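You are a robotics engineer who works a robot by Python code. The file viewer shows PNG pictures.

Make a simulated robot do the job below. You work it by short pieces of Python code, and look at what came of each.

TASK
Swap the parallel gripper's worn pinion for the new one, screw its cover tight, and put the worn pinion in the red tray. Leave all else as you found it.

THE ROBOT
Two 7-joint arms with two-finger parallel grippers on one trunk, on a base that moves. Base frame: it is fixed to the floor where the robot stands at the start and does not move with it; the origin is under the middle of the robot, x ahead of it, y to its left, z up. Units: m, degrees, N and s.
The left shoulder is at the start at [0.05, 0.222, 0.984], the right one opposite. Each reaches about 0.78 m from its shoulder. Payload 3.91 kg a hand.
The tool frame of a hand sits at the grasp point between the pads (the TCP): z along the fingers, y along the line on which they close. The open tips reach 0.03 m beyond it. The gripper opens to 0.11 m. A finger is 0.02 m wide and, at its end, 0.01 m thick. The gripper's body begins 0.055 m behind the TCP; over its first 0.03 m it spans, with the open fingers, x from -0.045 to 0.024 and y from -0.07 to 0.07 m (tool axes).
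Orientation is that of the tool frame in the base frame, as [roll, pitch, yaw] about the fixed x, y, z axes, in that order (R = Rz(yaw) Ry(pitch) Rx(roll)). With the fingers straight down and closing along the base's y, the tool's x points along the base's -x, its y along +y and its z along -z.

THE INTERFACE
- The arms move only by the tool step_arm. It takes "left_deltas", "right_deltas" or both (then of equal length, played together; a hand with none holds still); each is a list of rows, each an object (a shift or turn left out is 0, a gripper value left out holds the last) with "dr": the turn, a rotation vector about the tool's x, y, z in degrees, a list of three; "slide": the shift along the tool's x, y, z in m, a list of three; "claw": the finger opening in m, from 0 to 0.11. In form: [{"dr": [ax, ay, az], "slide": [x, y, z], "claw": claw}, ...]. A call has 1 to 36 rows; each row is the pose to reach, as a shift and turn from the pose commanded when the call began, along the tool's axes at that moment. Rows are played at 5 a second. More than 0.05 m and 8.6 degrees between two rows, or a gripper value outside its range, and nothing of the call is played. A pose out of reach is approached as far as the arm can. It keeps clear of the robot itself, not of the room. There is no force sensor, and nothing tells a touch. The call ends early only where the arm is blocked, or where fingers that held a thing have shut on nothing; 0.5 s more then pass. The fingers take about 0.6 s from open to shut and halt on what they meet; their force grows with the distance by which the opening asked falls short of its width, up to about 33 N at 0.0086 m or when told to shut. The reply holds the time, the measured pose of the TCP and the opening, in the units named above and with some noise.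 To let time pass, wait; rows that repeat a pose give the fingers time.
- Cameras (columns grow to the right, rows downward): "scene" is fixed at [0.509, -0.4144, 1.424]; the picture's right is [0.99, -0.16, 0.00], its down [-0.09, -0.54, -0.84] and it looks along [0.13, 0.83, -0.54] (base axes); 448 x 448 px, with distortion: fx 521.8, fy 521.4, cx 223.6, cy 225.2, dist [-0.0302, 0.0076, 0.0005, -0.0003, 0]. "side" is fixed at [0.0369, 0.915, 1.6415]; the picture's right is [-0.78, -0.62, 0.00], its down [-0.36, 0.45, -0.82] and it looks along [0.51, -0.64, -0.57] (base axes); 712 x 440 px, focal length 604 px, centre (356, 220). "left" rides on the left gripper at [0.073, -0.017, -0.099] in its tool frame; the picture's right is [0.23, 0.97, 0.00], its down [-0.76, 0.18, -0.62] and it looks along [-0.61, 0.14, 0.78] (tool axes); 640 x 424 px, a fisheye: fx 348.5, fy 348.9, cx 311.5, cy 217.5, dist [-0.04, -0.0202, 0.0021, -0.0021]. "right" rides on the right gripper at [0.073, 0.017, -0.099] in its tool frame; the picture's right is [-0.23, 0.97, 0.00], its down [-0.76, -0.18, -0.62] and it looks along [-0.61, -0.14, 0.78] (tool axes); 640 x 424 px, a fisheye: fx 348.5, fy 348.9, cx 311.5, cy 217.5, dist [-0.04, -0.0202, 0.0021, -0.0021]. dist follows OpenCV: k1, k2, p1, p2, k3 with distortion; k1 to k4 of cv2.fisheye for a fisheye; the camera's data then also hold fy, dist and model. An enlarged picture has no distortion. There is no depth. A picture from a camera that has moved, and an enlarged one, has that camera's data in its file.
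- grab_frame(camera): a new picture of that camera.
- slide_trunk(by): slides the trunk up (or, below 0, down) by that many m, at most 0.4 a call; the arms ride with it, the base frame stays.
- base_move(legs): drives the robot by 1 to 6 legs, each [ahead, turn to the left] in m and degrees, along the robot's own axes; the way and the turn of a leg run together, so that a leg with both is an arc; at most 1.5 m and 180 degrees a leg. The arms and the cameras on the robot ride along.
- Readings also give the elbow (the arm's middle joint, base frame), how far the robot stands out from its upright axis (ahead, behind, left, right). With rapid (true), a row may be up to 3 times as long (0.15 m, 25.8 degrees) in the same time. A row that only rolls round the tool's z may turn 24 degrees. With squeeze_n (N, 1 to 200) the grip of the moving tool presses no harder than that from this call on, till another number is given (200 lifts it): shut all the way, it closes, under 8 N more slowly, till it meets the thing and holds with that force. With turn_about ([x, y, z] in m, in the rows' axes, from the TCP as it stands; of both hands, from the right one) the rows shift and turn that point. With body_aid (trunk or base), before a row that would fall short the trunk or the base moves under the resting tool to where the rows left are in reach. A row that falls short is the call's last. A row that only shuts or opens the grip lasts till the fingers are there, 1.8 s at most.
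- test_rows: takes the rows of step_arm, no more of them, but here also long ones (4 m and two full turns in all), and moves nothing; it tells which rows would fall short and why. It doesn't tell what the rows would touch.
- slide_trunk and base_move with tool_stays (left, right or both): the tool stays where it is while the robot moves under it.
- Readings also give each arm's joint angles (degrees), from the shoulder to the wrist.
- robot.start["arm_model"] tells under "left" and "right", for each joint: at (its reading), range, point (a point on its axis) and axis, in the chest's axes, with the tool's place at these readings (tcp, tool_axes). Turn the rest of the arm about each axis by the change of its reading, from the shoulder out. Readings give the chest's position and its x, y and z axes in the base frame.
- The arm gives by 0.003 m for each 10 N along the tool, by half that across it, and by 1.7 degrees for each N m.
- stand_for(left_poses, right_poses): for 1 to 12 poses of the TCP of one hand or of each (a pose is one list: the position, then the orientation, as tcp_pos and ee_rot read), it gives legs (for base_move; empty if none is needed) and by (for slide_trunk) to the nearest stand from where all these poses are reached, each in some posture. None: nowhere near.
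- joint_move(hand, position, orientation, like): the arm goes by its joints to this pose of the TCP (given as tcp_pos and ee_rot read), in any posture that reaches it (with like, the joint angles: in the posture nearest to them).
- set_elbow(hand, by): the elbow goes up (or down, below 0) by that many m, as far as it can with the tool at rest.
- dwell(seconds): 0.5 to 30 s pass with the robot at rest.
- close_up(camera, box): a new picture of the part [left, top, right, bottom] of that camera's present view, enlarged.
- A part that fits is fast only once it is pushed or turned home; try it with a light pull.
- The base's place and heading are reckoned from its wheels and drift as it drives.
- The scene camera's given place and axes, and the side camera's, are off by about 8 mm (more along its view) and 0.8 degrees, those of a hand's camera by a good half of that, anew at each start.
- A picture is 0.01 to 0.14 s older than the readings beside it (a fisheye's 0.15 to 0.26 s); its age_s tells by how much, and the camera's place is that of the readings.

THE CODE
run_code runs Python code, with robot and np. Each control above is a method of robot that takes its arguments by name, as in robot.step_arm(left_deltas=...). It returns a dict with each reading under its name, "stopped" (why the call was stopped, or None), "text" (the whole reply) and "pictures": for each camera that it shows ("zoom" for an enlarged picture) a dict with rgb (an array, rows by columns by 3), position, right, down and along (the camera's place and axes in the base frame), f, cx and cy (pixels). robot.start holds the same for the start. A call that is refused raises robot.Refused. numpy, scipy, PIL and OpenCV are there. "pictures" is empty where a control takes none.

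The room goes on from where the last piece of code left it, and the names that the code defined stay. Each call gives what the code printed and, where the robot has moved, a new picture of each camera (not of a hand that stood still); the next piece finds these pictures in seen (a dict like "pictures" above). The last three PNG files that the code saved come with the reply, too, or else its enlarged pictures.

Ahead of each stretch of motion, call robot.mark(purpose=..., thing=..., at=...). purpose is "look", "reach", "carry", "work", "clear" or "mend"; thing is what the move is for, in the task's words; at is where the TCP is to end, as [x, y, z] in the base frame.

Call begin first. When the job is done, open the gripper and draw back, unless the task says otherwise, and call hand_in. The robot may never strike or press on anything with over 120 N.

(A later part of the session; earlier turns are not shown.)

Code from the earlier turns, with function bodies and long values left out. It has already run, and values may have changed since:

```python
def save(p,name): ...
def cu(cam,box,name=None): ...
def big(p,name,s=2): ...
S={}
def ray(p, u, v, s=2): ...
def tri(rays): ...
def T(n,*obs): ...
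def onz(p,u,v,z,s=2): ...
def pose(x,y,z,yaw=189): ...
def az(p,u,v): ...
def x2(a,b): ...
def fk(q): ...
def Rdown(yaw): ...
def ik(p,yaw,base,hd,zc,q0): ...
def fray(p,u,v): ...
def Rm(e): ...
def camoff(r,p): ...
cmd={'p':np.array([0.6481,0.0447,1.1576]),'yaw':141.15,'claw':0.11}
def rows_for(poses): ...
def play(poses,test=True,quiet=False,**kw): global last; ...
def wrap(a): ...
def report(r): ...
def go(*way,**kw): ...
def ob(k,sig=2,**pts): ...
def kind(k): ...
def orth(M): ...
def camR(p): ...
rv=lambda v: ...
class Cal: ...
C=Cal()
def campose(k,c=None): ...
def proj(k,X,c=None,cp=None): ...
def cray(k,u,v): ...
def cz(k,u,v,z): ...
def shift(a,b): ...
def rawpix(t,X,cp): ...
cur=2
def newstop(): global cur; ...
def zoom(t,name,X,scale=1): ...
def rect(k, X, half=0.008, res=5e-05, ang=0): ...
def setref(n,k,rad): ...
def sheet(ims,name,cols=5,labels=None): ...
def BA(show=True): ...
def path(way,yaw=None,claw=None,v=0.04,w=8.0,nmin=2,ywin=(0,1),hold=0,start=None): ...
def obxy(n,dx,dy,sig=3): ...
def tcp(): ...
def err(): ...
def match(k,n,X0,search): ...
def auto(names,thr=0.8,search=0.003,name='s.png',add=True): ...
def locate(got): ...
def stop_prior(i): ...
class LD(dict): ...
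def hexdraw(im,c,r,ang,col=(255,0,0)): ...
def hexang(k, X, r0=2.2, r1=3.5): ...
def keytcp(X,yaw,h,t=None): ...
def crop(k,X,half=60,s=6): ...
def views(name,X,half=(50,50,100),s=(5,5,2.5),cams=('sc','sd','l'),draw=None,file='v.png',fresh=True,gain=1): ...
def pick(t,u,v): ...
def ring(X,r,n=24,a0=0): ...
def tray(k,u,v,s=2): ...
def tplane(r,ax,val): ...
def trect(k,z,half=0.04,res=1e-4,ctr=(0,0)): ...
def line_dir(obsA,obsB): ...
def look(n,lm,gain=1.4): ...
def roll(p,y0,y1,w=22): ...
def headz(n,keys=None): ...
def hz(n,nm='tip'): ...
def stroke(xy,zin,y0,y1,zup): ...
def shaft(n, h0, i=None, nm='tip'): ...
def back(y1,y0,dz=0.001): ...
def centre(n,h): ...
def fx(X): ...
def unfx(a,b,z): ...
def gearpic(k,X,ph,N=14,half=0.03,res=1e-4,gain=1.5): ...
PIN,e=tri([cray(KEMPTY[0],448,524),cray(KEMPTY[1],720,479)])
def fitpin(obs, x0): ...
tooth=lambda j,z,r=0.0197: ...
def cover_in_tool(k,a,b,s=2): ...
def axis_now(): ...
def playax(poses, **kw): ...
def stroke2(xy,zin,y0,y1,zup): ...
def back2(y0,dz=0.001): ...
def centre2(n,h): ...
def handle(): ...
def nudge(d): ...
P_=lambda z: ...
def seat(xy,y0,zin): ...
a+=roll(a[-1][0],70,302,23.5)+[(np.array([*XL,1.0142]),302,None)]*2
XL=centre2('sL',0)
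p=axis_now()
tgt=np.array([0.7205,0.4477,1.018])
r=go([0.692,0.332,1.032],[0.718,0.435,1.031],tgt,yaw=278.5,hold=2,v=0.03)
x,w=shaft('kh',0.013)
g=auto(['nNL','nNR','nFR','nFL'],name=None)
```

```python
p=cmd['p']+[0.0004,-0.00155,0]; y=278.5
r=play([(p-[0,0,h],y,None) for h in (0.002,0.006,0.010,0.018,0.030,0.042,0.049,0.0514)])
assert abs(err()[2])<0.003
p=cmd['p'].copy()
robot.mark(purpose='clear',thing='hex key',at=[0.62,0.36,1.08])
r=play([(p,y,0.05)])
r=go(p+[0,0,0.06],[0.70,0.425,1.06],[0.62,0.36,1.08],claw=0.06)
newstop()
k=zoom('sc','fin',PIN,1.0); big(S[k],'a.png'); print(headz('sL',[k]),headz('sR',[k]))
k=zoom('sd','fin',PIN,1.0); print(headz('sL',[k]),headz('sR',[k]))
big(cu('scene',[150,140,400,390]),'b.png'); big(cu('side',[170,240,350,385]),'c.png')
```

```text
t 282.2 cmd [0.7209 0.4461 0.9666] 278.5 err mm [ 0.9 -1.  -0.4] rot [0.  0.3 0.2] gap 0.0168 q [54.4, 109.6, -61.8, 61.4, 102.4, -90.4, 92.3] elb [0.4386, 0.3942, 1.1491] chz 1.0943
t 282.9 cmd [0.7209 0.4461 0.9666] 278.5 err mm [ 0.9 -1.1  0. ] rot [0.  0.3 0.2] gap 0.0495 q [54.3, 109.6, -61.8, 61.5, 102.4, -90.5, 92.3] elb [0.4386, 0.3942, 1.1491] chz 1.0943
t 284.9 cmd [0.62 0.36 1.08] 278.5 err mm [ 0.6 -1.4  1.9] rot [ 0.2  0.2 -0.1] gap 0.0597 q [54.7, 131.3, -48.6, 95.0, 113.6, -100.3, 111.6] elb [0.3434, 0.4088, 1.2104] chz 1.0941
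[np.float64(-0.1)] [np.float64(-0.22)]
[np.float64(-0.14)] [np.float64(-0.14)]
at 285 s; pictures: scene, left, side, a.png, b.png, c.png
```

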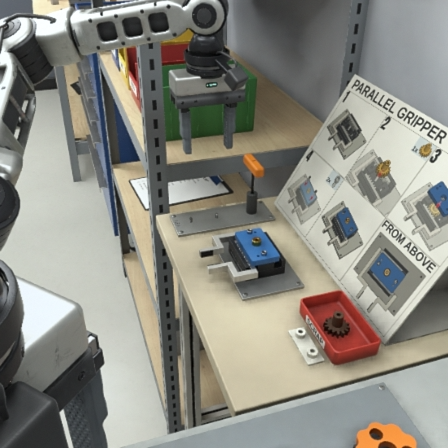

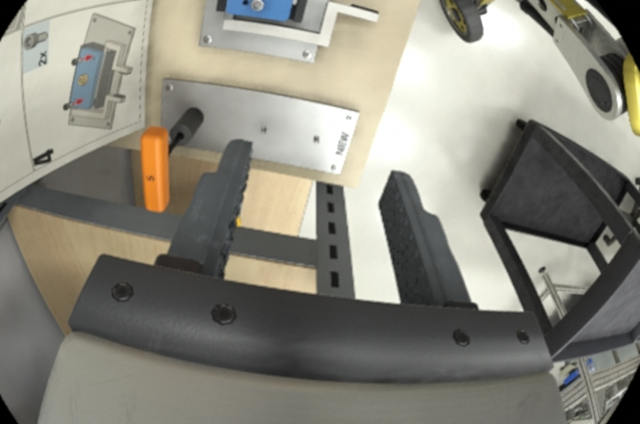

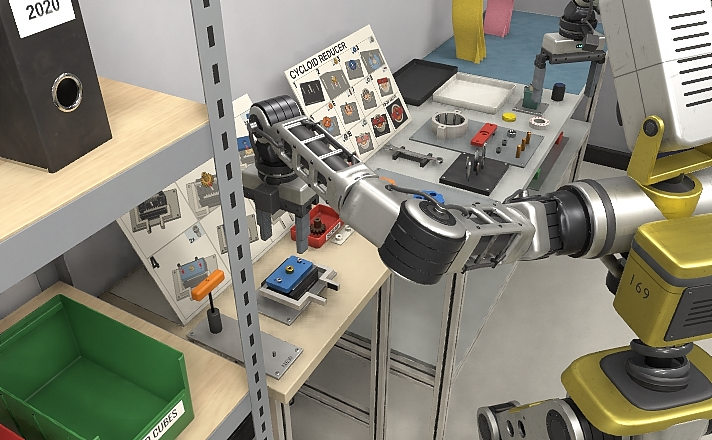

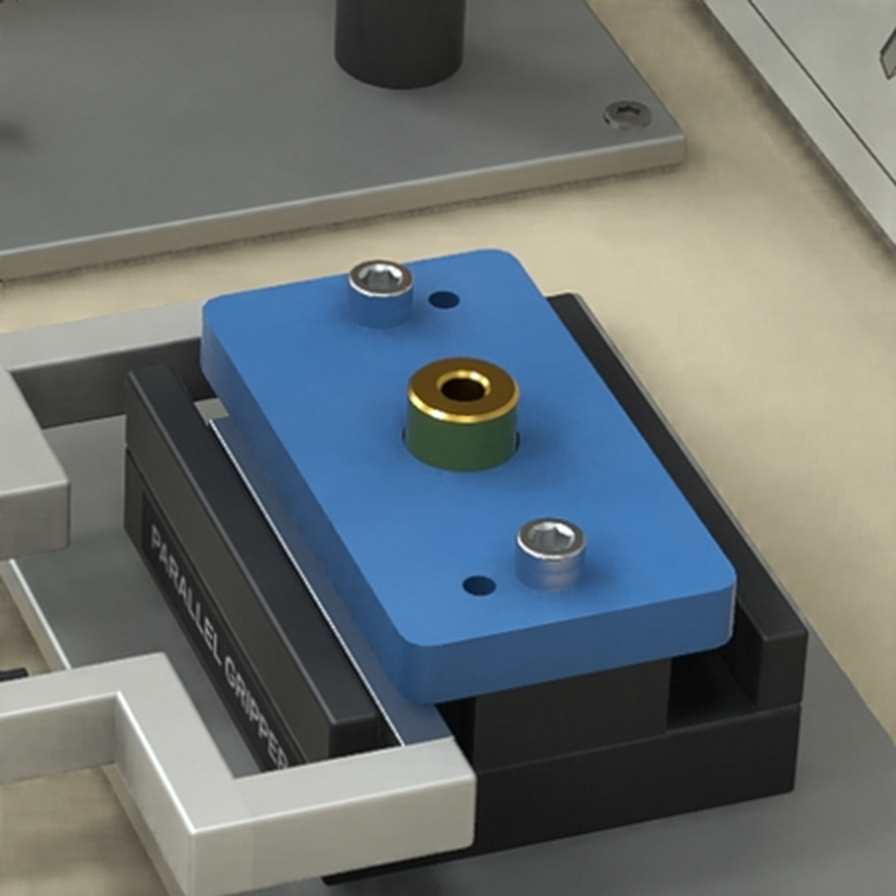

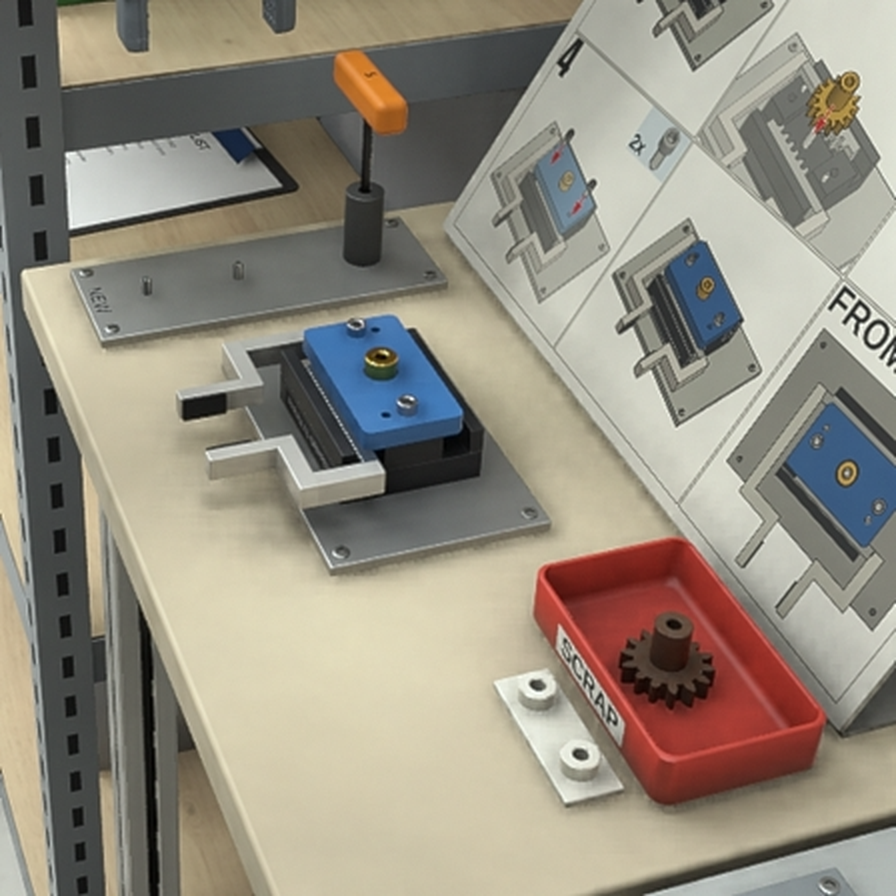

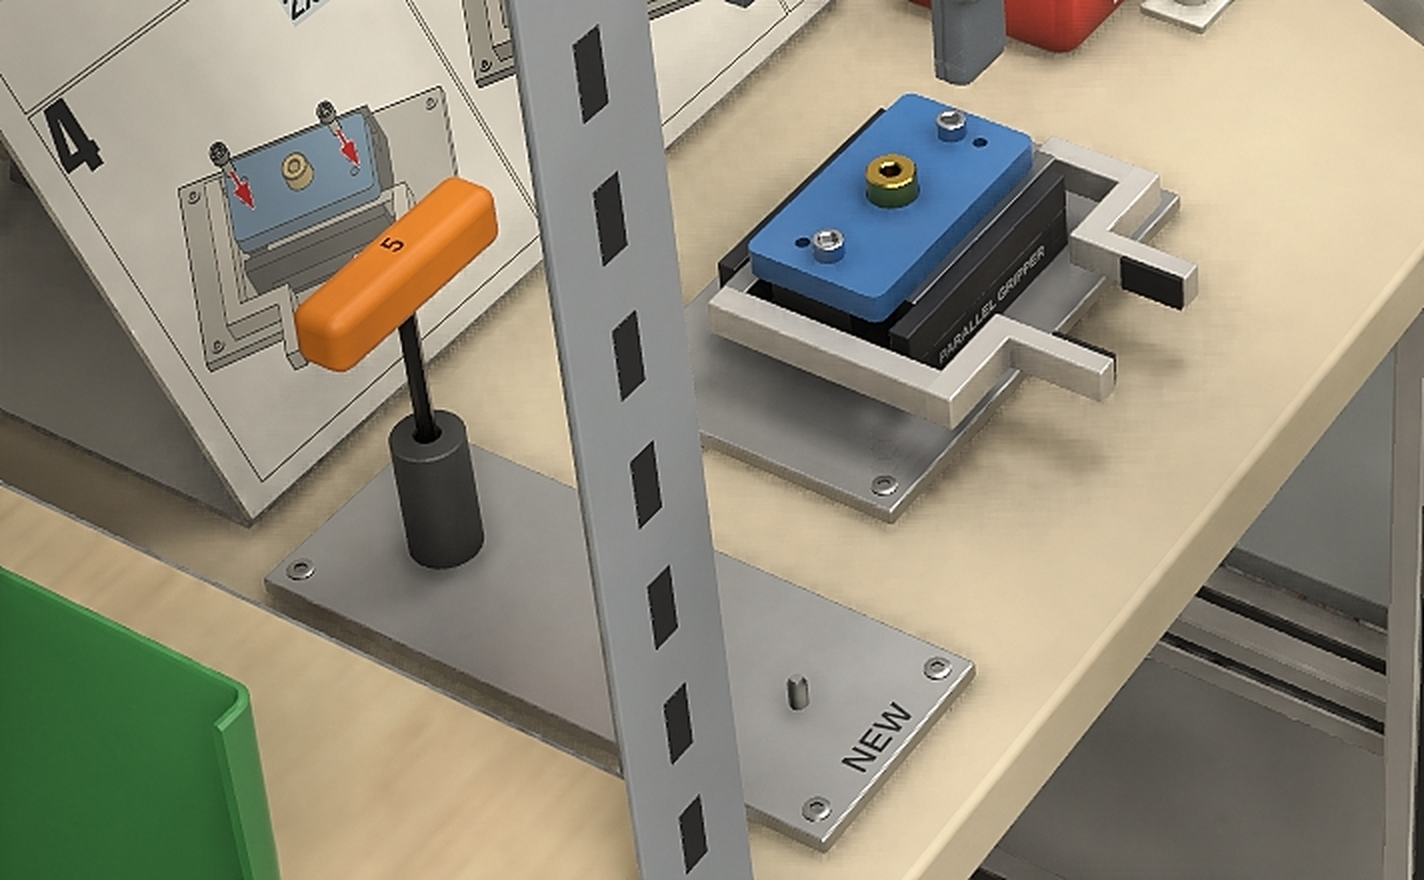

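Request:
hand_in()

```text
Handed in.
```

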